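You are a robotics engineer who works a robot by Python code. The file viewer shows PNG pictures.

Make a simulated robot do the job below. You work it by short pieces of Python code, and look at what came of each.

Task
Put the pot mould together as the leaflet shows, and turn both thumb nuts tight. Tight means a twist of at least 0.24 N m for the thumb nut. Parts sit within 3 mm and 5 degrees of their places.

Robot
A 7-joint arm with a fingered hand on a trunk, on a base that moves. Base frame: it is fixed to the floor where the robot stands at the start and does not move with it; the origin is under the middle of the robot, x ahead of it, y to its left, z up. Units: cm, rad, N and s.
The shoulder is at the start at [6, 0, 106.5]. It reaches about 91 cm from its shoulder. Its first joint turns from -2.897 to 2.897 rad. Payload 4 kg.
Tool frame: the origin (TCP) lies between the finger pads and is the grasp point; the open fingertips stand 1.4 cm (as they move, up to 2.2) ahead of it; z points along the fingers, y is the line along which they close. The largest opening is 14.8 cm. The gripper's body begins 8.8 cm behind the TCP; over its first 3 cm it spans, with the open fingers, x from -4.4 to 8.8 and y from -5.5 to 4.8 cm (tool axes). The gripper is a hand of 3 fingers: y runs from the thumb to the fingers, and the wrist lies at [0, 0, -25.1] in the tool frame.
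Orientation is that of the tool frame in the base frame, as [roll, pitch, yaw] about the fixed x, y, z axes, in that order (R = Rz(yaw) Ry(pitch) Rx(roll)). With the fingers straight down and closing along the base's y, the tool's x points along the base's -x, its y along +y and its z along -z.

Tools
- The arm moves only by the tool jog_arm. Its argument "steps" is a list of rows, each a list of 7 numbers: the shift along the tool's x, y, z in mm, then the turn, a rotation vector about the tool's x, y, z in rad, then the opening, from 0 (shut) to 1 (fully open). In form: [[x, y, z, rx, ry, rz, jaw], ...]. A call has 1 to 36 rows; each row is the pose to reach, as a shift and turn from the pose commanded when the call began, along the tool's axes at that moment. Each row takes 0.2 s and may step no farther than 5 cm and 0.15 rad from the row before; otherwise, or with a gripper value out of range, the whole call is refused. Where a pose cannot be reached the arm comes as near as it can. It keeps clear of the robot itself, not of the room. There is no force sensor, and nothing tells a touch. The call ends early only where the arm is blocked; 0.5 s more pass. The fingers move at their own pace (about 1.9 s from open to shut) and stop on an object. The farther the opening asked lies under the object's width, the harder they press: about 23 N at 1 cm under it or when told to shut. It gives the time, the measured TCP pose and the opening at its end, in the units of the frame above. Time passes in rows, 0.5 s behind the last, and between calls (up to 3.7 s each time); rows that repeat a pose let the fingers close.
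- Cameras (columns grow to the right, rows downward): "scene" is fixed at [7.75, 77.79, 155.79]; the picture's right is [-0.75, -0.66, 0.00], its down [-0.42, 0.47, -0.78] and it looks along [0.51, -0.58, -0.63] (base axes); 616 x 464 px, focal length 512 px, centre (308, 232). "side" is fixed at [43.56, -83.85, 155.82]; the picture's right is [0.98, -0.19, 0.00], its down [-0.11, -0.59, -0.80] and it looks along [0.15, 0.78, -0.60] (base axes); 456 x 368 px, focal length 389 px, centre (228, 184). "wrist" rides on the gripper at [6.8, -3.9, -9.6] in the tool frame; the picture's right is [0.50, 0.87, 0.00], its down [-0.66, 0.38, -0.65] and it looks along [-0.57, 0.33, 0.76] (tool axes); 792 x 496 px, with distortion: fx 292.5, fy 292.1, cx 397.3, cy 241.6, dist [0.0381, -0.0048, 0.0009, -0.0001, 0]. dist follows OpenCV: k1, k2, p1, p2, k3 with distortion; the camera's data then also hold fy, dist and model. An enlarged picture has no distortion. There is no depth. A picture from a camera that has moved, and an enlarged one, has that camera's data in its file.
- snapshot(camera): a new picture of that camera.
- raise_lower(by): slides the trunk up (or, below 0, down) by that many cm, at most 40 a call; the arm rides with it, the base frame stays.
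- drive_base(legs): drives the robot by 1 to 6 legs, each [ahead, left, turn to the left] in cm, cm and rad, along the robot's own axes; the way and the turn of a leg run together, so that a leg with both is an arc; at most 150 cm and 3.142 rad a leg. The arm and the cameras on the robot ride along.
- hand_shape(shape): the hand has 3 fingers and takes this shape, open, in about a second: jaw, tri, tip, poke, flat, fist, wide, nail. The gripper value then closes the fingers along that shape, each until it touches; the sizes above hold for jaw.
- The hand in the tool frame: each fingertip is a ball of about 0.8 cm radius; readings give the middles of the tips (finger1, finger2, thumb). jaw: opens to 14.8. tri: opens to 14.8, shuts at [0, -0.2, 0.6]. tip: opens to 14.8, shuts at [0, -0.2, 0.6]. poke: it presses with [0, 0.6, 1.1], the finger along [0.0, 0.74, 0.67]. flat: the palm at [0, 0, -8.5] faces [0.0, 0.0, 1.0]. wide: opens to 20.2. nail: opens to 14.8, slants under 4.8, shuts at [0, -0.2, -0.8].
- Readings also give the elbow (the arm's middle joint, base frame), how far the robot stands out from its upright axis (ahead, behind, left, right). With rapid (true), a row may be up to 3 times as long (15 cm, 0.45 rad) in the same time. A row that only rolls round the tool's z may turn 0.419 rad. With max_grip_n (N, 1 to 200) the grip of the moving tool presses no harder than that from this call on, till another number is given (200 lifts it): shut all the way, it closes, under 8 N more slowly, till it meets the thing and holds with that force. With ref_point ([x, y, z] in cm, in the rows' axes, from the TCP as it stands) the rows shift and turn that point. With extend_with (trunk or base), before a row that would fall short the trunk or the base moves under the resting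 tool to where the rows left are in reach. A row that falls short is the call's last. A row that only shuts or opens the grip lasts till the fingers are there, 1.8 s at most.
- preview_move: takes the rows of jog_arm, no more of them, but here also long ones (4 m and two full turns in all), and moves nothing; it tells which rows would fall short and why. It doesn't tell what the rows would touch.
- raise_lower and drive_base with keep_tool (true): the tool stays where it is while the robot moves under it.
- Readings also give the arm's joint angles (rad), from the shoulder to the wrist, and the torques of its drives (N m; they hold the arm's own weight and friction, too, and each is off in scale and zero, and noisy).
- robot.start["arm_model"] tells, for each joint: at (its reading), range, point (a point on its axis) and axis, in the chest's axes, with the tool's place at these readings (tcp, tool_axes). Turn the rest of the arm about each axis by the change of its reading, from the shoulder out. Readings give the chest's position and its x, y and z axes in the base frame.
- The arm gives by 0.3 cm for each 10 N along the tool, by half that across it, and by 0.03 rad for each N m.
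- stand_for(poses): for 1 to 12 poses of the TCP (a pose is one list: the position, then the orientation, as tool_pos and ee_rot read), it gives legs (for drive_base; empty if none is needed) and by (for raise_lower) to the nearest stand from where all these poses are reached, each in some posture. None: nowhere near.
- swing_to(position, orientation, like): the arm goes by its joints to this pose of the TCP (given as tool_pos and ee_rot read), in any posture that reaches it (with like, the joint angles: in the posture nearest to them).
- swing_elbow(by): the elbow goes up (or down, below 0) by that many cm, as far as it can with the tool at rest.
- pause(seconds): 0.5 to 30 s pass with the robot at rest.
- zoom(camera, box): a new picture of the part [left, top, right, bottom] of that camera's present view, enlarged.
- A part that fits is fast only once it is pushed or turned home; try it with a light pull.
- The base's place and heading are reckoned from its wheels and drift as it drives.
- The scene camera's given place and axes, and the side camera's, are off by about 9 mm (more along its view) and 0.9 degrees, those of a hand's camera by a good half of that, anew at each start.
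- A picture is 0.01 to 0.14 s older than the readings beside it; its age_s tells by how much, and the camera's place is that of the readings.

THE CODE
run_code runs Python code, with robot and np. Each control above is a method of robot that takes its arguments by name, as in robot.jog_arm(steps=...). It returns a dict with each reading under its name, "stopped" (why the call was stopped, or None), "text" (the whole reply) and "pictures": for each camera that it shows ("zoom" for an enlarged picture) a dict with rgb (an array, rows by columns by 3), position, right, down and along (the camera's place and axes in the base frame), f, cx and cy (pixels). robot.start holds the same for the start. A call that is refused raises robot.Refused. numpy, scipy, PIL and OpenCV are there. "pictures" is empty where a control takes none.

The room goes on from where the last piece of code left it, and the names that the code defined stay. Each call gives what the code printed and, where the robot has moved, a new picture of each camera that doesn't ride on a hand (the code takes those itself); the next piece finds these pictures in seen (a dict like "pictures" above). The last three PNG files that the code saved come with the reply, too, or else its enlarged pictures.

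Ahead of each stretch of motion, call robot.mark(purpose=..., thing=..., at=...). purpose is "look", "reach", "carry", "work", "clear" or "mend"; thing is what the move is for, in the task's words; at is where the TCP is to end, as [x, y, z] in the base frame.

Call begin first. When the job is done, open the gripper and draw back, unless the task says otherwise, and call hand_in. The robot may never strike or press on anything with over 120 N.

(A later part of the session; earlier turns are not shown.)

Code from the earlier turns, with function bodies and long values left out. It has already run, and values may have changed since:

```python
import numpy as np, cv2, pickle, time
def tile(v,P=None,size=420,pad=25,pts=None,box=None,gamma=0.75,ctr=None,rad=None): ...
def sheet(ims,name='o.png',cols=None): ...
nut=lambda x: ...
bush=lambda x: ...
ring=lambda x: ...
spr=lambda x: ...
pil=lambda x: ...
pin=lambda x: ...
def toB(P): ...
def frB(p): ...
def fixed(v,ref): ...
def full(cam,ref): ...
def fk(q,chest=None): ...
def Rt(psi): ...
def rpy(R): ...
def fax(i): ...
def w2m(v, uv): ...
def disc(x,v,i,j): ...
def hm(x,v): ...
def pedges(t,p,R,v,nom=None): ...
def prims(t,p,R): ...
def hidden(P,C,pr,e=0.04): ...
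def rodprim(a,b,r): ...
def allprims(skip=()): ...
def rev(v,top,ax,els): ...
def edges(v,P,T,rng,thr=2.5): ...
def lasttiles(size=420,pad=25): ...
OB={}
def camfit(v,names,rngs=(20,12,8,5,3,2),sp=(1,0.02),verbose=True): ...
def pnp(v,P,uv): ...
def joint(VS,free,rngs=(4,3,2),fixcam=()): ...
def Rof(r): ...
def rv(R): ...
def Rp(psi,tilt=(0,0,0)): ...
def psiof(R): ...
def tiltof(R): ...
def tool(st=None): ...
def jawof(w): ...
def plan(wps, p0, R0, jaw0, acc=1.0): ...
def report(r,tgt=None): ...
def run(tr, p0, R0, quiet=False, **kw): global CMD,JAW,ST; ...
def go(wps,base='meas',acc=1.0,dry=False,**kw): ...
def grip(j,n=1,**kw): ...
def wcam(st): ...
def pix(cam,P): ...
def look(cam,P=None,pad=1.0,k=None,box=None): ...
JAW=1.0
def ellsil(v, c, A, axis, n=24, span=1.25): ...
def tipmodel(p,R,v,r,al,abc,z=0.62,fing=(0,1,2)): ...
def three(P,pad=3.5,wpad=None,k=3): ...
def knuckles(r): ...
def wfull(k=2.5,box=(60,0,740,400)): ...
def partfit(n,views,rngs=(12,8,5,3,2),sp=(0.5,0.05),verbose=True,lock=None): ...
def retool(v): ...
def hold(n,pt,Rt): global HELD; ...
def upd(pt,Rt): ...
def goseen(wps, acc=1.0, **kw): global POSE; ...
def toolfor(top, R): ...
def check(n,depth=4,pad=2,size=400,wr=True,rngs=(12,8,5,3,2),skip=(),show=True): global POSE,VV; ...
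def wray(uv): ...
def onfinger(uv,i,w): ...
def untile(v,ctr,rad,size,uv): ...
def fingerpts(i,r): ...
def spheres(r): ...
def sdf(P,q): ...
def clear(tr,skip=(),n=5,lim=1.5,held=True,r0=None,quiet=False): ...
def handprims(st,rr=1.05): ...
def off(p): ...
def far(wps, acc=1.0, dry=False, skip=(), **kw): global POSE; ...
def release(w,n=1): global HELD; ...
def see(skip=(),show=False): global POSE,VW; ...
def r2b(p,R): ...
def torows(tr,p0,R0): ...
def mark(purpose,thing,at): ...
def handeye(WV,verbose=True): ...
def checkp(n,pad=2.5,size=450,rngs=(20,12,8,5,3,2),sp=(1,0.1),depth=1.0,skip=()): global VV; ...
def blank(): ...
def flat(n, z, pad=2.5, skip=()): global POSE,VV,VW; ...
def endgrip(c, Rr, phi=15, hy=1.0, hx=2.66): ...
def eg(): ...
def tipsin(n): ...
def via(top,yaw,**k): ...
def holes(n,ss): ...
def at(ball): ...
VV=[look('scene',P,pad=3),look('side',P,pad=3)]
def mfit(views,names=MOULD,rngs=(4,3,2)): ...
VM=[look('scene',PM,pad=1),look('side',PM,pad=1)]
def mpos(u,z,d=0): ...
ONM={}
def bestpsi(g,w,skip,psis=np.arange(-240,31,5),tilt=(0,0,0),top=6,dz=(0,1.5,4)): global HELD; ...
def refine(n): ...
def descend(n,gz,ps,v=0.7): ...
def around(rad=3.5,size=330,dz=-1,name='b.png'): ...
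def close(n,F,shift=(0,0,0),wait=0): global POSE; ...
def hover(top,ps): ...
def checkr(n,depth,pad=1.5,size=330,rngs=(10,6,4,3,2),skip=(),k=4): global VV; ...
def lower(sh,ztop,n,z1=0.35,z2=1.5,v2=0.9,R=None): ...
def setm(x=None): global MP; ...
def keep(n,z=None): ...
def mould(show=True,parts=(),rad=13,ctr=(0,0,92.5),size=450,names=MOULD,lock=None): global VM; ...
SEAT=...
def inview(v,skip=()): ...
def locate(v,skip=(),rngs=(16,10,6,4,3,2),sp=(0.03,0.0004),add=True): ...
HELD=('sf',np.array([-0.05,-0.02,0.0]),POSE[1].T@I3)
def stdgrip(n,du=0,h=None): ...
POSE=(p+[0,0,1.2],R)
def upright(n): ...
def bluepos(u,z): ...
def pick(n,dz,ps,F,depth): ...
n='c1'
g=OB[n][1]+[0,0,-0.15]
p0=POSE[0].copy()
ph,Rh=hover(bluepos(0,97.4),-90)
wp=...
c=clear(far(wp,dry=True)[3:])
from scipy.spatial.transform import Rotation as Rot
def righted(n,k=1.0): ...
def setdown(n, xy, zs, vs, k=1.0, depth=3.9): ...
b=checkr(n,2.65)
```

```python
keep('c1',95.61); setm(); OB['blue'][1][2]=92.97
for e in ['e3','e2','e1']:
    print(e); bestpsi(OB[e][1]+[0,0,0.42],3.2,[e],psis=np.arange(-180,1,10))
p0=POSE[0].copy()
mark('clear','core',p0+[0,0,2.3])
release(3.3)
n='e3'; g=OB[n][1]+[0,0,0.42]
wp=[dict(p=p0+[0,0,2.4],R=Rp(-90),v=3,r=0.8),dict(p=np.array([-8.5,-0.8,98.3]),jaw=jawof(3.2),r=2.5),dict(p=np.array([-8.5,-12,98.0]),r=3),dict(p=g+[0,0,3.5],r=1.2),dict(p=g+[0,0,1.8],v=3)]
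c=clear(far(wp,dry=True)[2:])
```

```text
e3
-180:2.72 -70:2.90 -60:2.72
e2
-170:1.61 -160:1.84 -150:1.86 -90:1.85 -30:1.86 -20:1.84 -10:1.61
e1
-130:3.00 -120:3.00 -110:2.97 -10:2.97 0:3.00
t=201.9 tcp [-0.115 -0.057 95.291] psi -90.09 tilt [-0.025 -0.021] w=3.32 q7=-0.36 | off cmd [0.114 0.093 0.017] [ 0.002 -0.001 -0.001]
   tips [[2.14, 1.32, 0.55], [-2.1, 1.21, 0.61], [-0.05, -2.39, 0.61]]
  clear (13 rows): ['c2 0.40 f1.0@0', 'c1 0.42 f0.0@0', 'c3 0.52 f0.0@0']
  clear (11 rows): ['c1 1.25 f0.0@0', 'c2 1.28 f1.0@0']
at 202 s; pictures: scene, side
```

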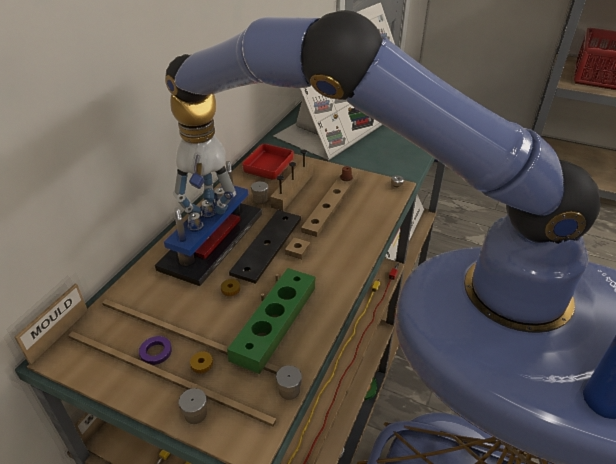

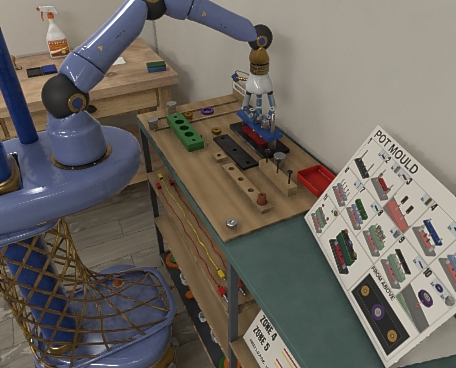

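```python
wp=[dict(p=p0+[0,0,2.4],R=Rp(-90),v=3,r=0.8),dict(p=np.array([-8.8,-0.8,98.3]),jaw=jawof(3.2),r=3),dict(p=g+[0,0,4.0],r=1.8),dict(p=g+[0,0,1.8],v=3)]
c=clear(far(wp,dry=True)[2:]); assert c>0.5
mark('reach','ejector pin',g)
far(wp)
see(); refine(n)
for k_ in ['c1','c2','c3']: SEAT[k_]=(SEAT[k_][0],95.62)
mould(parts=['blue','c1','c2','c3'],lock=[3,4],rad=12)
```

```text
clear (13 rows): ['c2 0.40 f1.0@0', 'c1 0.42 f0.0@0', 'c3 0.53 f0.0@0']
  clear (11 rows): ['c1 1.29 f0.0@0', 'c2 1.32 f1.0@0']
  clear (13 rows): ['c2 0.40 f1.0@0', 'c1 0.42 f0.0@0', 'c3 0.53 f0.0@0']
t=204.8 tcp [ -7.263 -17.09   95.574] psi -89.97 tilt [-0.001  0.001] w=3.25 q7=-0.74 | off cmd [-0.168  0.071  0.19 ] [-0.001  0.002  0.001]
  seen tcp [ -7.198 -17.224  95.603] psi -89.95 tilt [-0.002 -0.   ] | minus reading [ 0.065 -0.134  0.03 ] [-0.001 -0.001  0.   ] minus cmd [-0.103 -0.062  0.22 ] inl 413/512 0.52 sd 0.005
  e3 by hand camera [-0.007  0.009  0.   ] [0.004 0.004] 70
  fit [-0.062  0.035  0.002] sd [0.003 0.004 0.   ]  inl ['183/427 0.32', '127/427 0.32']
  blue at [-0.141  0.094 92.977] tilt [ 0. -0.] yaw 1.5724 sd [0.005 0.005 0.005 0.    0.   ] ['139/142 0.37', '96/97 0.18']
    off its seat [-0.078  0.059  0.047]
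  c1 at [-0.357  0.294 95.854] tilt [-0. -0.]  sd [0.014 0.018 0.017 0.    0.   ] ['114/115 0.26', '4/9 1.20']
    off its seat [-0.295  0.259  0.234]
  c2 at [-0.21  -4.501 95.623] tilt [-0. -0.]  sd [0.009 0.012 0.01  0.    0.   ] ['115/115 0.14', '23/24 0.08']
    off its seat [-0.156  0.02   0.003]
  c3 at [-0.164  4.572 95.615] tilt [-0. -0.]  sd [0.005 0.005 0.005 0.    0.   ] ['114/115 0.11', '84/89 0.12']
    off its seat [-0.094 -0.017 -0.005]
at 205 s; pictures: scene, side, b.png
```

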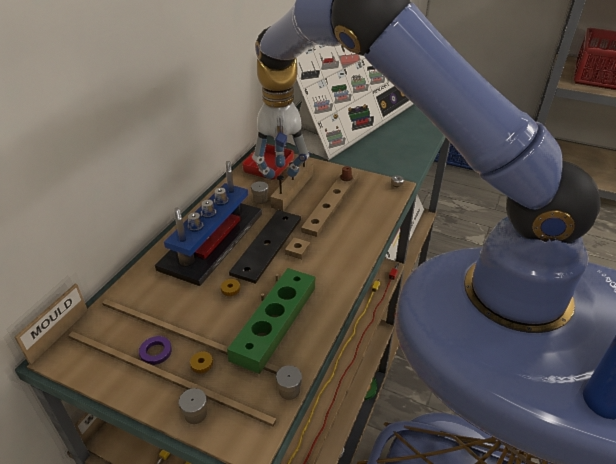

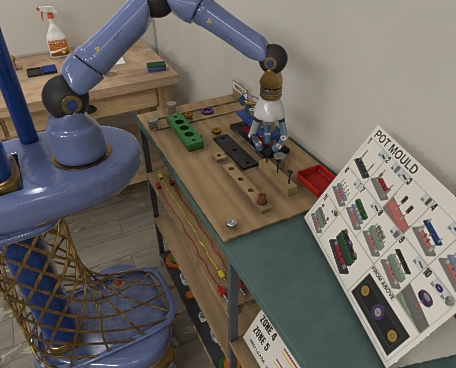

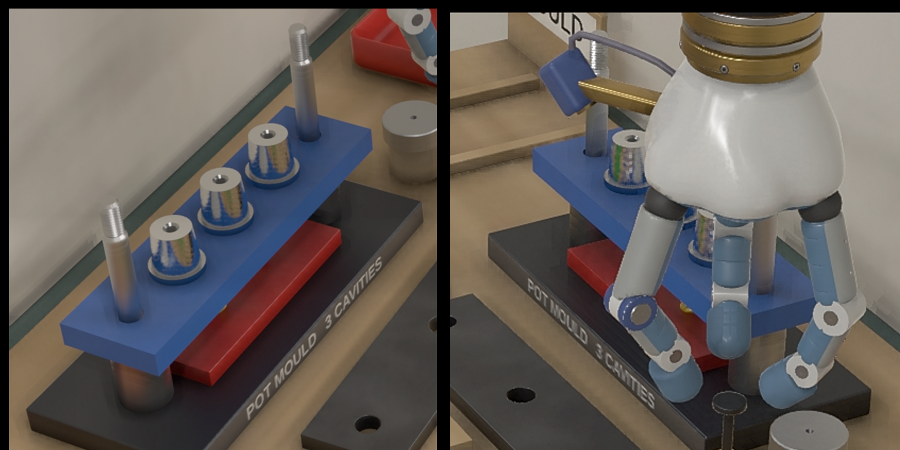

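```python
OB['c1'][1]=np.array([-0.15,0.05,95.617]); partfit('c1',VM[:1],rngs=(5,3,2),lock=[2,3,4]); keep('c1',95.617); setm()
g=descend(n,OB[n][1][2]+0.40,-90)
miss=g-POSE[0]
close(n,5,shift=miss if np.abs(miss).max()>0.08 else (0,0,0))
checkr(n,4.0)
```

```text
c1 at [-0.157  0.038 95.617] tilt [-0. -0.]  sd [0.004 0.004 0.    0.    0.   ] ['114/115 0.13']
t=206.3 tcp [ -6.909 -17.168  93.393] psi -89.97 tilt [-0.001 -0.001] w=3.25 q7=-0.75 | off cmd [ 0.069 -0.051  0.038] [-0.003 -0.001  0.002]
  seen tcp [ -6.98  -17.121  93.354] psi -89.97 tilt [-0.002 -0.002] | minus reading [-0.072  0.048 -0.039] [-0.    -0.001 -0.   ] minus cmd [-0.003 -0.003 -0.001] inl 390/484 0.45 sd 0.005
  miss [ 0.1    0.062 -0.221]
t=207.9 tcp [ -7.02  -17.116  93.787] psi -89.97 tilt [-0.001 -0.001] w=1.19 q7=-0.75 | off cmd [0.058 0.063 0.211] [-0.003 -0.001  0.002]
   tips [[1.2, 0.57, 0.59], [-1.06, 0.76, 0.56], [-0.07, -1.38, 0.63]]
  seen tcp [ -6.981 -17.11   93.661] psi -89.96 tilt [-0.002 -0.002] | minus reading [ 0.039  0.006 -0.126] [-0.    -0.001  0.   ] minus cmd [0.097 0.07  0.085] inl 320/420 0.47 sd 0.005
  e3 at [ -7.034 -17.107  93.249] tilt [0.004 0.007]  sd [0.008 0.008 0.01  0.003 0.003] ['49/51 0.25', '39/51 0.36', '32/51 0.87']
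  in hand [ 0.003 -0.054  0.411] tilt [-0.005  0.009]
  bottom [ -7.06  -17.093  89.249]
at 208 s; pictures: scene, side, b.png
```

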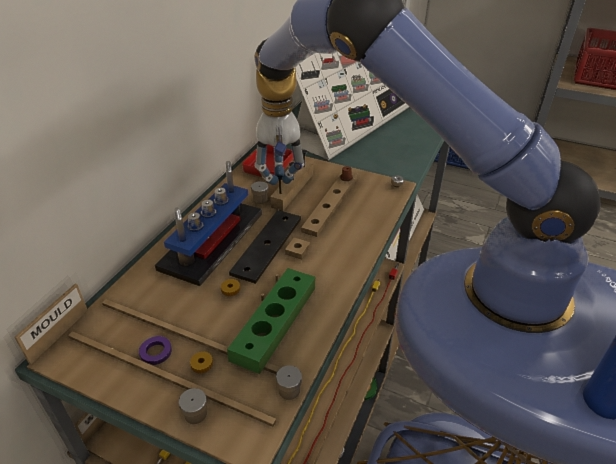

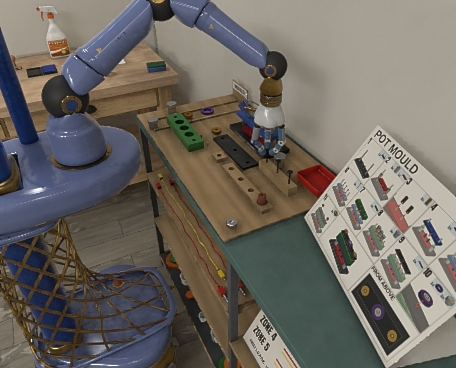

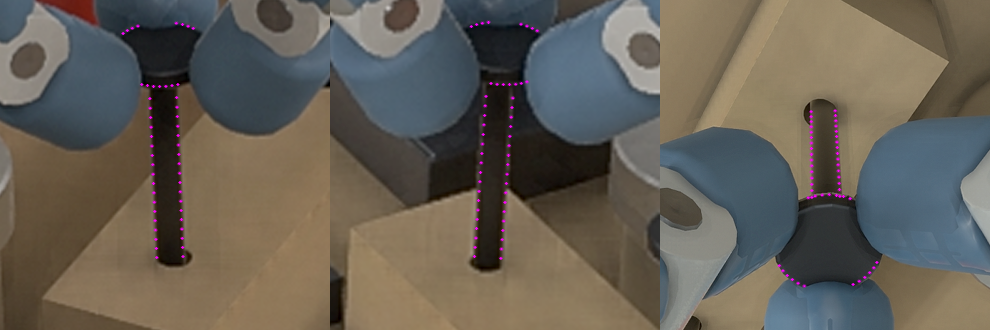

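```python
upright(n)
p0=POSE[0].copy()
tgt=OB['c3'][1].copy()
ph,Rh=hover(np.r_[tgt[:2],95.62+7.25+0.55],-115)
s=np.array([-0.03,-0.06,0])
wp=[dict(p=p0+s+[0,0,0.6],v=0.7,r=0.2),dict(p=p0+s+[0,0,3.5],v=1.3,r=0.3),dict(p=p0+[0,0.6,7],r=2),dict(p=np.array([-6.5,-1.0,105]),R=Rp(-108),r=4),dict(p=ph+[0,0,0.9],R=Rh,r=0.7),dict(p=ph,v=1.5)]
c=clear(far(wp,dry=True)[6:]); assert c>0.3
mark('carry','ejector pin',hover(np.r_[tgt[:2],96.5],-115)[0])
far(wp)
b=checkr(n,7.2)
print(tgt-b)
```

```text
in hand [ 0.003 -0.054  0.411] tilt [-0.002  0.002]
  clear (15 rows): ['ejb -1.46 held@1', 'c3 0.55 held@14', 'board 0.70 held@0']
  clear (9 rows): ['c3 0.55 held@8']
  clear (15 rows): ['ejb -1.46 held@1', 'c3 0.55 held@14', 'board 0.70 held@0']
t=211.1 tcp [ -0.312   4.55  103.921] psi -114.95 tilt [-0.003  0.001] w=1.17 q7=0.15 | off cmd [-0.136  0.104  0.118] [-0.003  0.002  0.001]
  seen tcp [ -0.228   4.48  103.89 ] psi -114.88 tilt [-0.004 -0.001] | minus reading [ 0.084 -0.07  -0.031] [-0.001 -0.002  0.001] minus cmd [-0.051  0.034  0.087] inl 850/1043 0.34 sd 0.007
  e3 at [ -0.24    4.538 103.564] tilt [-0.03  0.04]  sd [0.006 0.008 0.008 0.002 0.001] ['60/60 0.31', '68/69 0.09', '47/77 0.87']
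  in hand [ 0.049 -0.036  0.326] tilt [0.041 0.026]
  bottom [-0.527  4.32  96.373]
[ 0.363  0.253 -0.753]
at 211 s; pictures: scene, side, b.png
```

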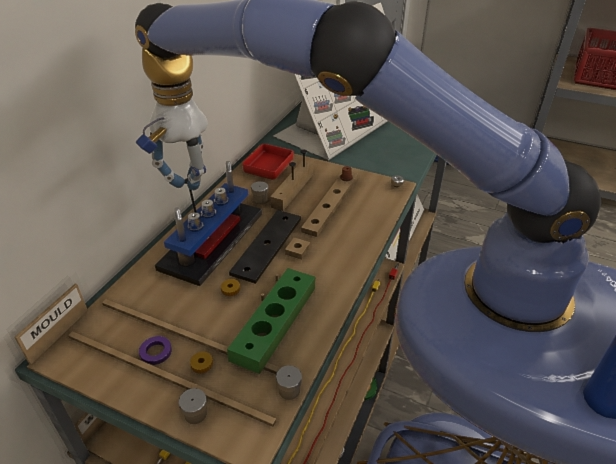

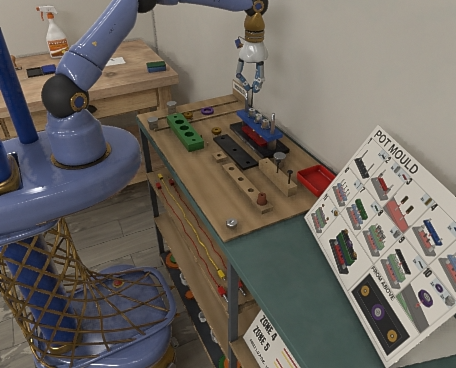

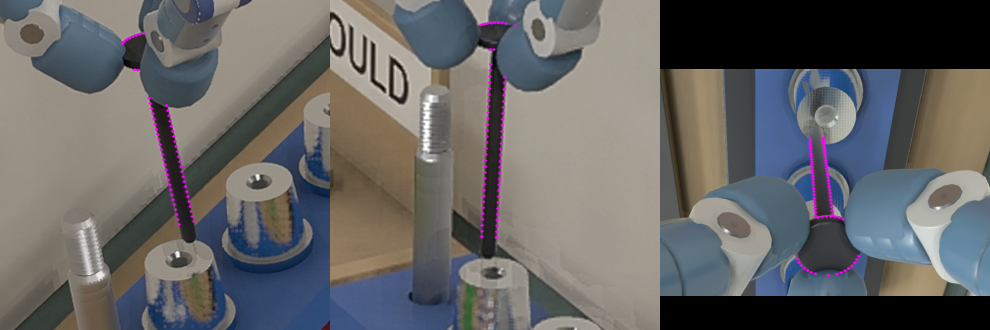

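```python
partfit(n,VV[:2],rngs=(3,2)); hold(n,*POSE)
b=OB[n][1]-OB[n][2][:,2]*7.25; print(b)
vs=[look('scene',[b,tgt],pad=1.3),look('side',[b,tgt],pad=1.3)]
sv=OB['c3'][1].copy(); partfit('c3',vs,rngs=(3,2),lock=[3,4]); tgt=OB['c3'][1].copy()
th=np.linspace(0,2*np.pi,16)
P=np.vstack([b[None],b+OB[n][2][:,2]*0.5,tgt[None],tgt+0.41*np.c_[np.cos(th),np.sin(th),0*th]])
sheet([tile(v,P,420,ctr=(b+tgt)/2,rad=1.6) for v in vs],'b.png')
```

```text
e3 at [ -0.233   4.521 103.564] tilt [-0.027  0.041]  sd [0.01  0.012 0.009 0.003 0.003] ['60/60 0.27', '68/70 0.08']
  in hand [ 0.036 -0.023  0.326] tilt [0.038 0.028]
[-0.53   4.326 96.323]
  c3 at [-0.159  4.567 95.611] tilt [-0. -0.]  sd [0.004 0.005 0.004 0.    0.   ] ['112/113 0.14', '102/109 0.17']
at 211 s; pictures: b.png
```

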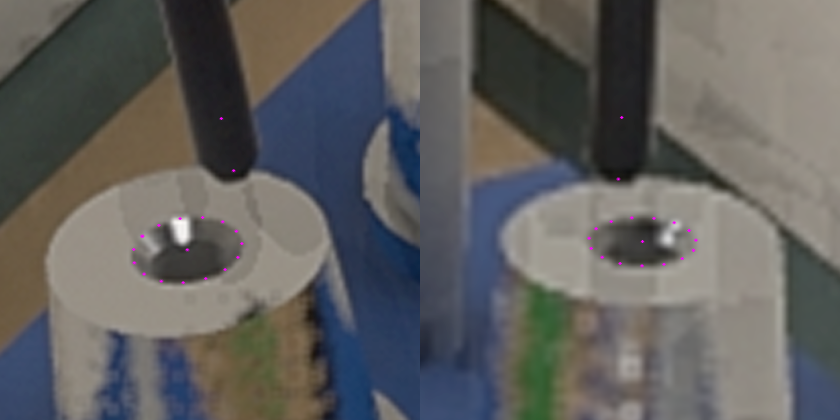

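```python
setdown(n,tgt,[103.25,102.3],[0.3,0.4],k=1.0,depth=7.25)
b=checkr(n,7.2)
partfit(n,VV[:2],rngs=(3,2)); hold(n,*POSE); print(tgt-(OB[n][1]-OB[n][2][:,2]*6.7))
```

```text
t=212.5 tcp [ -0.113   4.515 102.548] psi -114.90 tilt [ 0.029 -0.038] w=1.19 q7=0.12 | off cmd [0.003 0.027 0.01 ] [0.002 0.003 0.002]
  seen tcp [ -0.023   4.519 102.574] psi -114.87 tilt [ 0.026 -0.041] | minus reading [0.09  0.004 0.025] [-0.003 -0.002  0.   ] minus cmd [0.093 0.031 0.035] inl 851/1052 0.36 sd 0.007
  e3 at [ -0.039   4.564 102.249] tilt [0.013 0.003]  sd [0.006 0.007 0.008 0.002 0.001] ['60/61 0.22', '69/70 0.13', '60/82 0.50']
  in hand [ 0.021 -0.042  0.325] tilt [0.03  0.034]
  bottom [-0.06  4.66 95.05]
  e3 at [ -0.047   4.564 102.251] tilt [0.013 0.002]  sd [0.011 0.011 0.009 0.003 0.003] ['59/61 0.25', '70/71 0.08']
  in hand [ 0.017 -0.049  0.323] tilt [0.029 0.033]
[-0.1   -0.087  0.059]
at 213 s; pictures: scene, side, b.png
```

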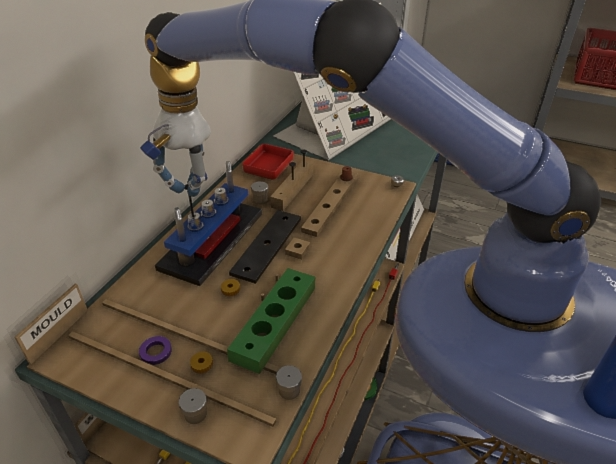

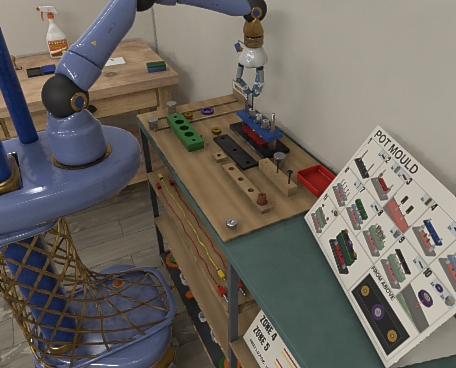

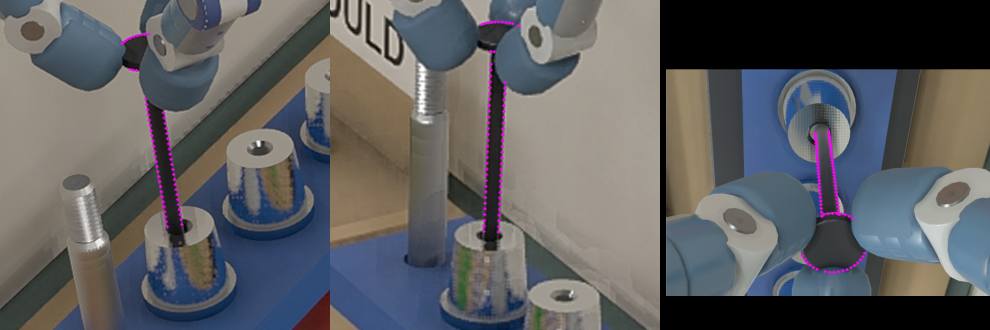

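```python
def slidein(n,tgt,zend,R=None,v=1.4):
    a=HELD[1]; Rt=POSE[1] if R is None else R; z0=OB[n][1][2]
    wp=[dict(p=np.r_[tgt[:2],z0-0.9]-Rt@a,R=Rt,v=0.6,r=0.2),dict(p=np.r_[tgt[:2],zend+0.8]-Rt@a,v=v,r=0.1),dict(p=np.r_[tgt[:2],zend]-Rt@a,v=0.8)]
    c=clear(plan(wp,POSE[0],POSE[1],JAW,1.0),held=False,skip=[n]); 
    return wp
wp=slidein(n,tgt+[0,-0.02,0],96.6)
```

```text
clear (8 rows): ['c3 -0.18 f1.0@7', 'c1 1.03 f1.0@7']
at 213 s; pictures: none, as the robot has not moved
```

```python
wp=slidein(n,tgt+[0,-0.02,0],96.68)
goseen(wp)
b=checkr(n,2.0)
```

```text
clear (8 rows): ['c3 -0.10 f1.0@7', 'c1 1.10 f1.0@7']
t=214.5 tcp [-0.21   4.434 97.056] psi -114.90 tilt [ 0.029 -0.038] w=1.19 q7=0.08 | off cmd [ 0.013 -0.039  0.088] [0.002 0.003 0.002]
  seen tcp [-0.1    4.385 97.051] psi -114.87 tilt [ 0.027 -0.04 ] | minus reading [ 0.11  -0.049 -0.006] [-0.002 -0.002  0.   ] minus cmd [ 0.123 -0.088  0.083] inl 590/771 0.42 sd 0.005
  e3 at [-0.125  4.398 96.699] tilt [0.027 0.02 ]  sd [0.008 0.007 0.008 0.01  0.014] ['15/15 0.08', '20/20 0.18', '21/22 0.34']
  in hand [-0.013 -0.037  0.351] tilt [0.025 0.055]
  bottom [-0.165  4.452 94.7  ]
at 215 s; pictures: scene, side, b.png
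```

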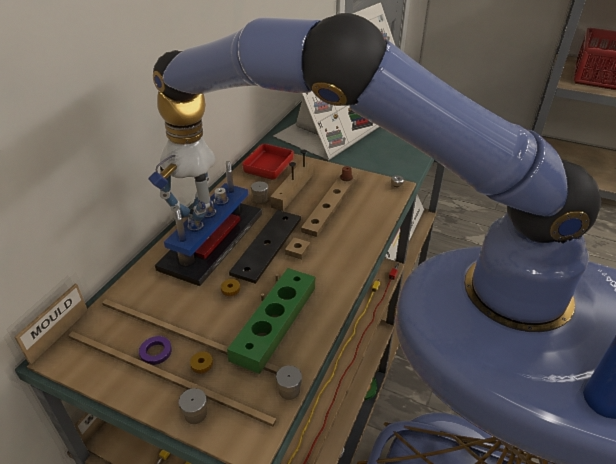

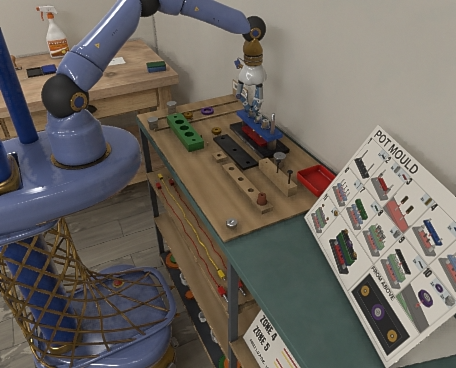

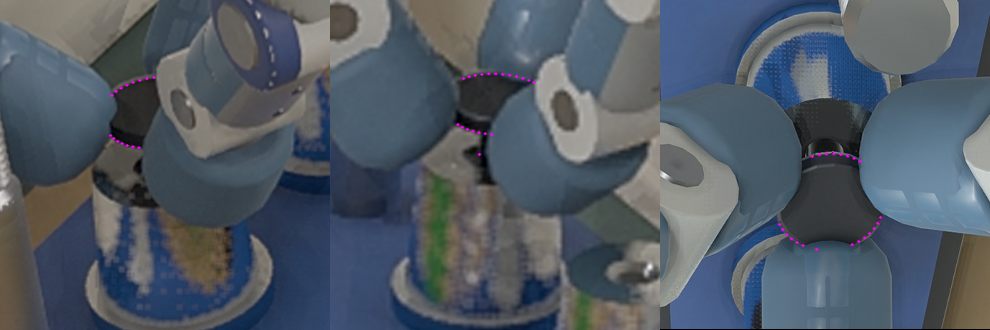

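```python
p0=POSE[0].copy()
mark('clear','ejector pin',p0+[0,0,2])
release(2.8)
SEAT.update(e3=(4.555,95.9),e2=(-4.555,95.9),e1=(0,95.9))
ONM['e3']=(ONM['c3'][0],95.9,0,ONM['c3'][3]); setm()
n='e2'; g=OB[n][1]+[0,0,0.42]
wp=[dict(p=p0+[0,0,1.5],v=3,r=0.7),dict(p=np.array([-8.8,0.5,99.3]),R=Rp(-108),jaw=jawof(3.2),r=3),dict(p=g+[0,0,4.2],R=Rp(-90),r=1.8),dict(p=g+[0,0,1.8],v=3)]
c=clear(far(wp,dry=True)[2:]); assert c>0.5
mark('reach','ejector pin',g)
far(wp)
see(); refine(n)
mould(parts=['e3'],lock=[3,4],rad=12)
```

```text
t=215.7 tcp [-0.204  4.453 97.076] psi -114.90 tilt [ 0.029 -0.038] w=2.73 q7=0.08 | off cmd [ 0.019 -0.02   0.108] [0.002 0.003 0.002]
   tips [[1.79, 1.05, 0.63], [-1.97, 1.14, 0.6], [0.07, -2.15, 0.64]]
  clear (15 rows): ['c1 0.92 f1.0@0', 'e3 1.01 f2.0@0', 'c3 1.04 f2.0@0']
  clear (13 rows): []
  clear (15 rows): ['c1 0.92 f1.0@0', 'e3 1.01 f2.0@0', 'c3 1.04 f2.0@0']
t=219.1 tcp [ -7.122 -23.185  95.496] psi -90.26 tilt [-0.002  0.002] w=3.13 q7=-0.81 | off cmd [0.002 0.018 0.156] [-0.002  0.002 -0.004]
  seen tcp [ -7.031 -23.252  95.467] psi -90.23 tilt [-0.003  0.002] | minus reading [ 0.091 -0.067 -0.029] [-0. -0.  0.] minus cmd [ 0.093 -0.048  0.127] inl 302/327 0.34 sd 0.006
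  e2 by hand camera [ 0.001 -0.001  0.   ] [0.003 0.004] 70
  fit [-0.061  0.036  0.002] sd [0.003 0.004 0.   ]  inl ['177/427 0.32', '119/427 0.30']
  e3 at [-0.516  4.975 96.309] tilt [-0. -0.]  sd [0.013 0.014 0.013 0.    0.   ] ['37/40 0.40', '8/16 0.85']
    off its seat [-0.446  0.384  0.409]
at 219 s; pictures: scene, side, b.png
```

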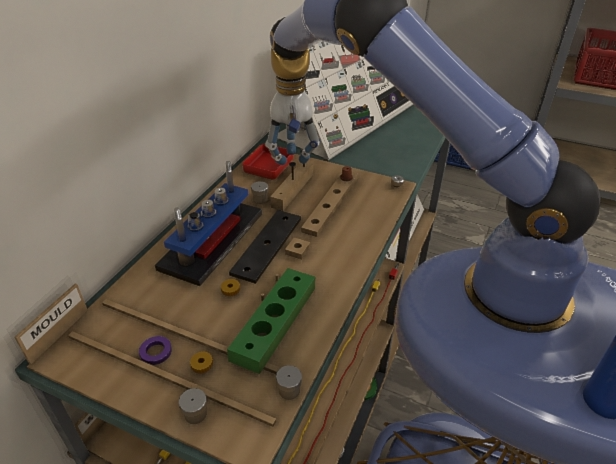

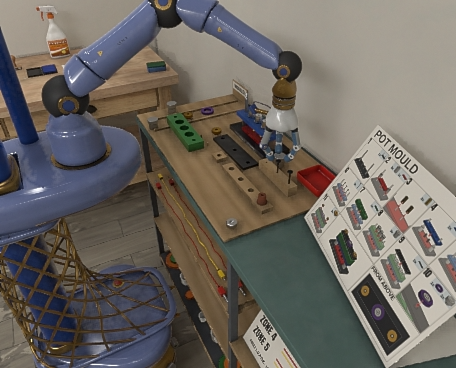

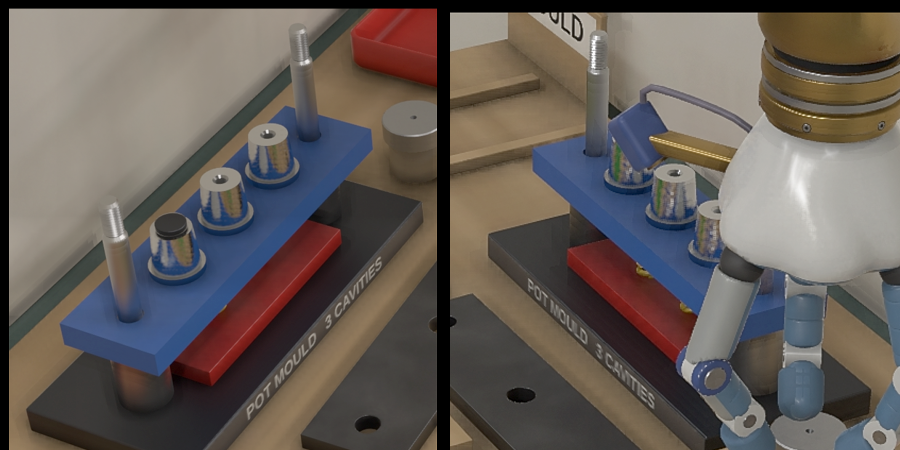

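```python
ONM['e3']=(ONM['c3'][0],95.9,0,ONM['c3'][3]); setm()
def pickpin(n):
    g=descend(n,OB[n][1][2]+0.42,-90)
    miss=g-POSE[0]
    if abs(miss[2])<0.1: miss[2]=0
    close(n,5,shift=miss*0.8 if np.abs(miss).max()>0.09 else (0,0,0))
    checkr(n,4.0); s=(hole-OB[n][1])*[1,1,0]; upright(n); return s
def carrypin(n,core,ps,s,mid):
    global tgt
    p0=POSE[0].copy(); tgt=OB[core][1].copy()
    ph,Rh=hover(np.r_[tgt[:2],95.62+7.25+0.5],ps)
    wp=[dict(p=p0+s+[0,0,0.6],v=0.7,r=0.2),dict(p=p0+s+[0,0,3.5],v=1.3,r=0.3),dict(p=p0+[0,0.6,7],r=2),dict(p=np.array(mid,float),R=Rh,r=4),dict(p=ph+[0,0,0.9],R=Rh,r=0.7),dict(p=ph,v=1.5)]
    c=clear(far(wp,dry=True)[6:]); assert c>0.3
    mark('carry','ejector pin',hover(np.r_[tgt[:2],96.7],ps)[0])
    far(wp)
    checkr(n,7.2); partfit(n,VV[:2],rngs=(3,2)); hold(n,*POSE)
    b=OB[n][1]-OB[n][2][:,2]*7.25
    vs=[look('scene',[b,tgt],pad=1.3),look('side',[b,tgt],pad=1.3)]
    partfit(core,vs,rngs=(3,2),lock=[2,3,4]); tgt=OB[core][1].copy(); print('  to go',tgt-b)
hole=OB[n][1].copy()
s=pickpin(n); print(s)
assert abs(HELD[1][2]-0.4)<0.2 and np.abs(s).max()<0.15
carrypin(n,'c2',-65,s,[-6.5,-4.5,105])
```

```text
t=220.4 tcp [ -7.134 -23.078  93.719] psi -89.69 tilt [ 0.002 -0.004] w=3.13 q7=-0.84 | off cmd [0.031 0.124 0.244] [-0.001 -0.002  0.002]
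  seen tcp [ -7.061 -23.199  93.66 ] psi -89.69 tilt [ 0.001 -0.005] | minus reading [ 0.073 -0.121 -0.058] [-0.    -0.001 -0.   ] minus cmd [0.105 0.003 0.186] inl 292/334 0.43 sd 0.005
  miss [0.015 0.056 0.059]
t=221.7 tcp [ -7.166 -23.153  93.587] psi -89.69 tilt [ 0.002 -0.004] w=1.23 q7=-0.84 | off cmd [-0.     0.049  0.113] [-0.001 -0.002  0.002]
   tips [[1.23, 0.73, 0.58], [-1.18, 0.64, 0.55], [-0.04, -1.4, 0.64]]
  seen tcp [ -7.062 -23.209  93.611] psi -89.68 tilt [ 0.002 -0.005] | minus reading [ 0.103 -0.056  0.023] [ 0.    -0.001  0.   ] minus cmd [ 0.103 -0.007  0.137] inl 216/254 0.50 sd 0.007
  e2 at [ -7.143 -23.225  93.158] tilt [ 0.009 -0.012]  sd [0.008 0.007 0.008 0.003 0.003] ['52/53 0.26', '51/54 0.21', '30/49 0.82']
  in hand [-0.015 -0.083  0.453] tilt [-0.007 -0.007]
  bottom [ -7.095 -23.19   89.158]
  in hand [-0.015 -0.083  0.453] tilt [0.002 0.005]
[ 0.067 -0.03   0.   ]
  clear (16 rows): ['ejb -1.42 held@1', 'c2 0.50 held@15', 'board 0.57 held@0']
  clear (10 rows): ['c2 0.50 held@9']
  clear (16 rows): ['ejb -1.42 held@1', 'c2 0.50 held@15', 'board 0.57 held@0']
t=225.3 tcp [ -0.153  -4.463 103.976] psi -65.11 tilt [0.004 0.002] w=1.23 q7=-0.79 | off cmd [0.005 0.032 0.213] [ 0.004  0.002 -0.001]
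  seen tcp [ -0.167  -4.527 103.965] psi -64.98 tilt [0.004 0.001] | minus reading [-0.014 -0.063 -0.011] [-0.    -0.001  0.002] minus cmd [-0.01  -0.031  0.202] inl 672/849 0.39 sd 0.007
  e2 at [ -0.213  -4.558 103.52 ] tilt [ 0.006 -0.006]  sd [0.007 0.007 0.009 0.002 0.002] ['64/69 0.23', '67/69 0.11', '49/74 0.60']
  in hand [-0.011 -0.056  0.445] tilt [ 0.001 -0.007]
  bottom [-0.17  -4.513 96.32 ]
  e2 at [ -0.217  -4.55  103.51 ] tilt [ 0.002 -0.007]  sd [0.009 0.012 0.009 0.003 0.002] ['65/68 0.25', '67/69 0.06']
  in hand [-0.002 -0.056  0.456] tilt [ 0.005 -0.006]
  c2 at [-0.206 -4.508 95.62 ] tilt [ 0. -0.]  sd [0.004 0.004 0.    0.    0.   ] ['107/111 0.12', '107/113 0.15']
  to go [-0.037  0.027 -0.64 ]
at 225 s; pictures: scene, side, b.png
```

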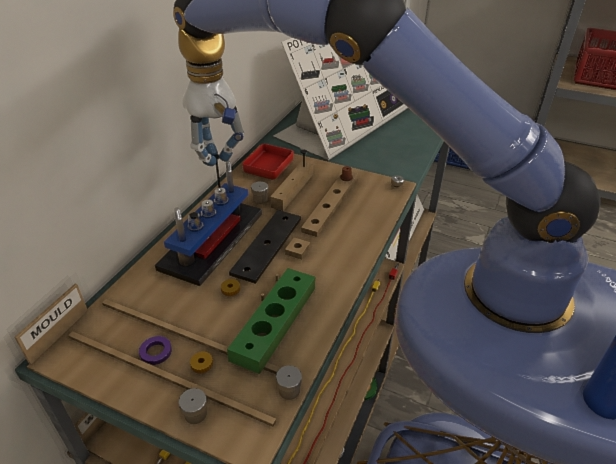

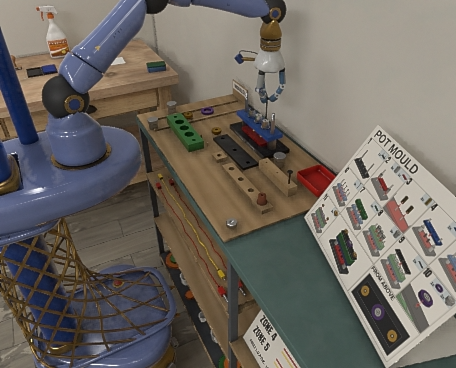

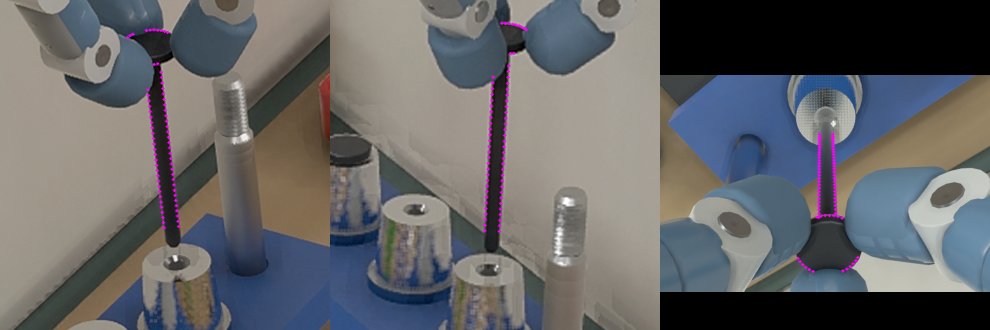

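```python
wp=slidein(n,tgt,97.03-HELD[1][2]); wp[0]['p'][2]-=0.3; wp[0]['v']=0.5
goseen(wp)
b=checkr(n,2.0)
```

```text
clear (9 rows): ['c2 -0.07 f1.0@8', 'c1 1.21 f0.0@8']
t=227.3 tcp [-0.075 -4.405 96.949] psi -65.05 tilt [-0.    -0.002] w=1.29 q7=-0.83 | off cmd [0.06  0.077 0.121] [-0.    -0.002 -0.   ]
  seen tcp [-0.142 -4.493 96.945] psi -64.96 tilt [-0.001 -0.002] | minus reading [-0.067 -0.088 -0.004] [-0.001 -0.     0.002] minus cmd [-0.007 -0.012  0.117] inl 546/663 0.40 sd 0.004
  e2 at [-0.12  -4.513 96.478] tilt [-0.037 -0.015]  sd [0.011 0.009 0.011 0.015 0.013] ['15/18 0.31', '15/15 0.13', '16/20 0.65']
  in hand [-0.027  0.011  0.467] tilt [0.038 0.004]
  bottom [-0.09  -4.587 94.48 ]
at 227 s; pictures: scene, side, b.png
```

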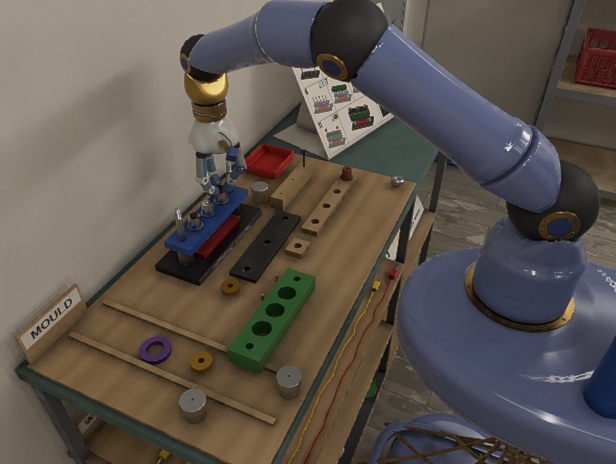

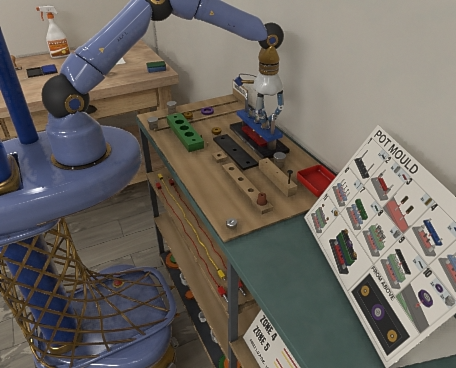

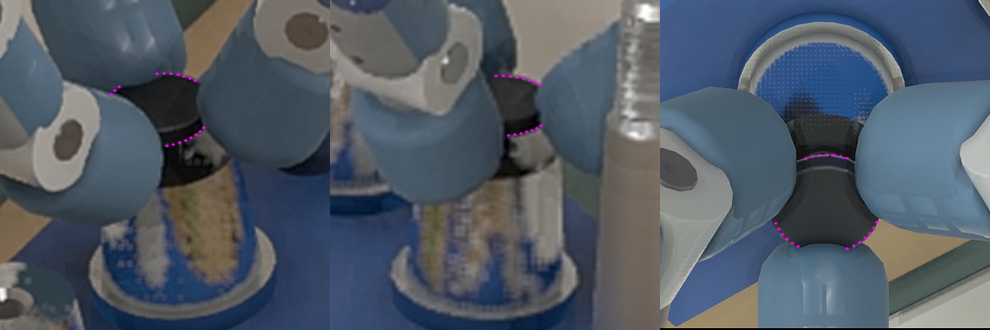

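```python
p0=POSE[0].copy()
mark('clear','ejector pin',p0+[0,0,3])
release(2.8)
keep('c2',95.62); ONM['e2']=(ONM['c2'][0],95.9,0,ONM['c2'][3]); setm()
n='e1'; g=OB[n][1]+[0,0,0.42]; hole=OB[n][1].copy()
wp=[dict(p=p0+[0,0,1.5],v=3,r=0.7),dict(p=p0+[-1.5,0,6.5],jaw=jawof(3.0),r=2),dict(p=g+[0,1,6.0],R=Rp(-90),jaw=jawof(3.2),r=3),dict(p=g+[0,0,1.8],v=3)]
c=clear(far(wp,dry=True)[2:]); assert c>0.5
mark('reach','ejector pin',g)
far(wp)
see(); refine(n)
mould(parts=['e3','e2'],lock=[3,4],rad=12)
```

```text
t=228.5 tcp [-0.088 -4.412 96.969] psi -65.05 tilt [-0.    -0.002] w=2.71 q7=-0.83 | off cmd [0.048 0.07  0.141] [-0.    -0.002 -0.   ]
   tips [[1.8, 1.07, 0.59], [-1.85, 1.15, 0.63], [0.02, -2.21, 0.6]]
  clear (15 rows): ['c1 0.94 f0.0@0', 'e2 1.00 f2.0@0', 'c2 1.01 f2.0@0', 'PR 1.45 f1.0@3']
  clear (13 rows): ['PR 1.45 f1.0@1']
  clear (15 rows): ['c1 0.94 f0.0@0', 'e2 1.00 f2.0@0', 'c2 1.01 f2.0@0', 'PR 1.45 f1.0@3']
t=231.7 tcp [ -7.182 -29.141  95.448] psi -90.20 tilt [-0. -0.] w=3.14 q7=-0.88 | off cmd [-0.042  0.124  0.133] [-0.     0.    -0.003]
  seen tcp [ -7.204 -29.268  95.329] psi -90.18 tilt [-0.001 -0.   ] | minus reading [-0.022 -0.127 -0.119] [-0. -0.  0.] minus cmd [-0.064 -0.004  0.014] inl 148/167 0.39 sd 0.007
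  e1 by hand camera [0.009 0.004 0.   ] [0.004 0.004] 70
  fit [-0.062  0.039  0.002] sd [0.002 0.003 0.   ]  inl ['180/427 0.31', '155/427 0.31']
  e3 at [-0.076  4.465 95.832] tilt [0. 0.]  sd [0.011 0.01  0.009 0.    0.   ] ['34/40 0.48', '29/40 0.55']
    off its seat [-0.005 -0.128 -0.068]
  e2 at [-0.111 -4.626 95.813] tilt [0. 0.]  sd [0.021 0.023 0.019 0.    0.   ] ['20/20 0.07', '12/12 0.57']
    off its seat [-0.057 -0.109 -0.087]
at 232 s; pictures: scene, side, b.png
```

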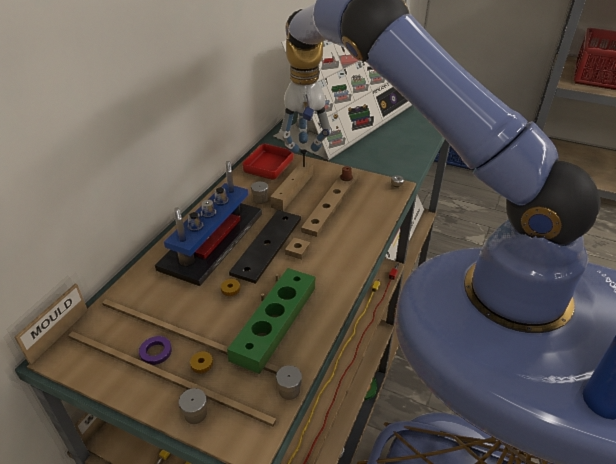

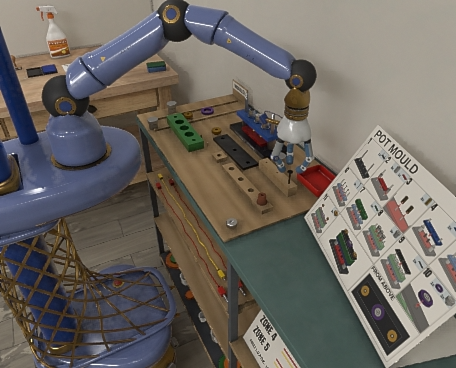

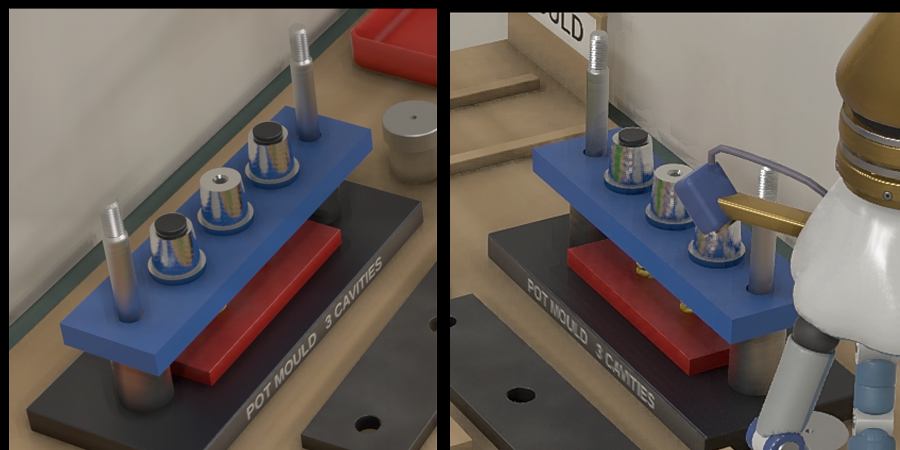

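```python
s=pickpin(n); print(s)
assert abs(HELD[1][2]-0.4)<0.2 and np.abs(s).max()<0.15
carrypin(n,'c1',-90,s,[-6.5,-3.5,105])
```

```text
t=233.1 tcp [ -6.96  -29.245  93.63 ] psi -89.74 tilt [-0. -0.] w=3.14 q7=-0.88 | off cmd [0.044 0.068 0.042] [-0.001 -0.     0.002]
  seen tcp [ -6.998 -29.385  93.713] psi -89.76 tilt [-0.001 -0.   ] | minus reading [-0.038 -0.14   0.083] [-0.  0. -0.] minus cmd [ 0.006 -0.072  0.125] inl 143/152 0.37 sd 0.007
  miss [ 0.069 -0.067  0.111]
t=234.4 tcp [ -6.983 -29.291  93.6  ] psi -89.74 tilt [-0. -0.] w=1.27 q7=-0.88 | off cmd [ 0.076 -0.032  0.101] [-0.001 -0.     0.002]
   tips [[1.19, 0.72, 0.52], [-1.21, 0.7, 0.58], [0.05, -1.49, 0.53]]
  seen tcp [ -7.029 -29.294  93.599] psi -89.76 tilt [-0. -0.] | minus reading [-0.046 -0.003 -0.001] [ 0.  0. -0.] minus cmd [ 0.03  -0.035  0.1  ] inl 72/78 0.43 sd 0.008
  e1 at [ -7.189 -29.312  93.206] tilt [ 0.02  -0.011]  sd [0.008 0.007 0.007 0.003 0.003] ['53/58 0.38', '55/59 0.16', '30/53 0.83']
  in hand [-0.017 -0.16   0.393] tilt [-0.02  -0.011]
  bottom [ -7.144 -29.233  89.207]
  in hand [-0.017 -0.16   0.393] tilt [-0.  0.]
[ 0.113 -0.01  -0.   ]
  clear (18 rows): ['ejb -1.36 held@1', 'c1 0.50 held@17', 'board 0.62 held@0']
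  clear (12 rows): ['c1 0.50 held@11']
  clear (18 rows): ['ejb -1.36 held@1', 'c1 0.50 held@17', 'board 0.62 held@0']
t=238.5 tcp [  0.12    0.029 103.913] psi -89.74 tilt [-0. -0.] w=1.22 q7=-0.33 | off cmd [0.143 0.008 0.207] [-0.     0.     0.005]
  seen tcp [  0.087   0.026 103.734] psi -89.73 tilt [-0.001 -0.001] | minus reading [-0.033 -0.004 -0.179] [-0.001 -0.001  0.   ] minus cmd [0.11  0.004 0.028] inl 651/813 0.44 sd 0.007
  e1 at [ -0.05    0.036 103.389] tilt [0.    0.001]  sd [0.006 0.006 0.008 0.002 0.002] ['72/75 0.28', '74/74 0.05', '60/79 0.35']
  in hand [ 0.011 -0.138  0.345] tilt [-0.002  0.002]
  bottom [-0.055  0.038 96.189]
  e1 at [ -0.044   0.026 103.39 ] tilt [0.002 0.002]  sd [0.009 0.011 0.008 0.003 0.002] ['71/75 0.28', '75/75 0.06']
  in hand [ 0.001 -0.132  0.344] tilt [-0.004  0.003]
  c1 at [-0.157  0.038 95.617] tilt [-0. -0.]  sd [0.004 0.004 0.    0.    0.   ] ['110/113 0.14', '100/110 0.18']
  to go [-0.098 -0.005 -0.523]
at 239 s; pictures: scene, side, b.png
```

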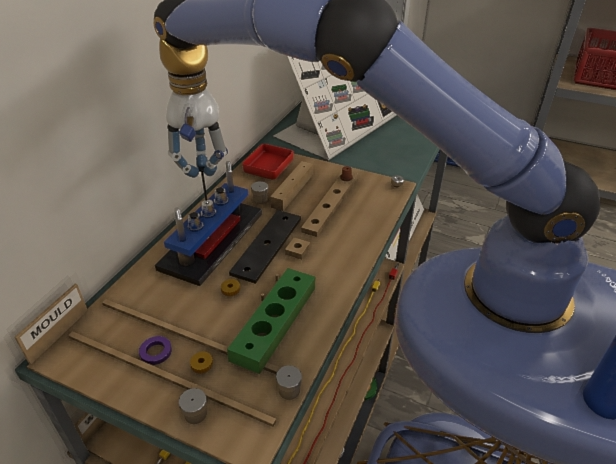

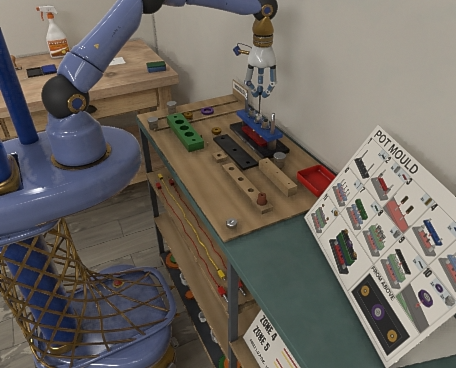

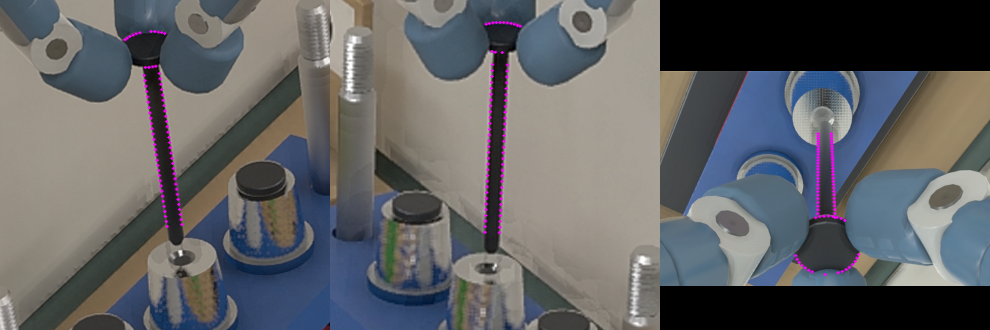

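```python
wp=slidein(n,tgt+[-0.02,0,0],97.03-HELD[1][2])
w0=dict(wp[0]); w0['p']=wp[0]['p']+[0,0,0.6]; w0['v']=0.3; w0['r']=0.05
wp[0]['p'][2]-=0.3; wp[0]['v']=0.5
goseen([w0]+wp)
b=checkr(n,2.0)
```

```text
clear (9 rows): ['c1 -0.06 f0.0@8', 'e3 1.49 f0.0@8']
t=240.8 tcp [-0.257 -0.153 97.028] psi -89.74 tilt [-0. -0.] w=1.29 q7=-0.36 | off cmd [-0.094 -0.196  0.025] [-0.     0.     0.005]
  seen tcp [-0.128 -0.036 97.033] psi -89.76 tilt [-0.001 -0.003] | minus reading [0.129 0.117 0.005] [-0.001 -0.002 -0.   ] minus cmd [ 0.035 -0.079  0.031] inl 620/780 0.53 sd 0.004
  e1 at [-0.253 -0.056 96.678] tilt [ 0.009 -0.02 ]  sd [0.013 0.008 0.009 0.011 0.016] ['15/22 0.48', '18/20 0.16', '15/25 0.76']
  in hand [-0.02  -0.126  0.355] tilt [-0.01  -0.018]
  bottom [-0.213 -0.038 94.678]
at 241 s; pictures: scene, side, b.png
```

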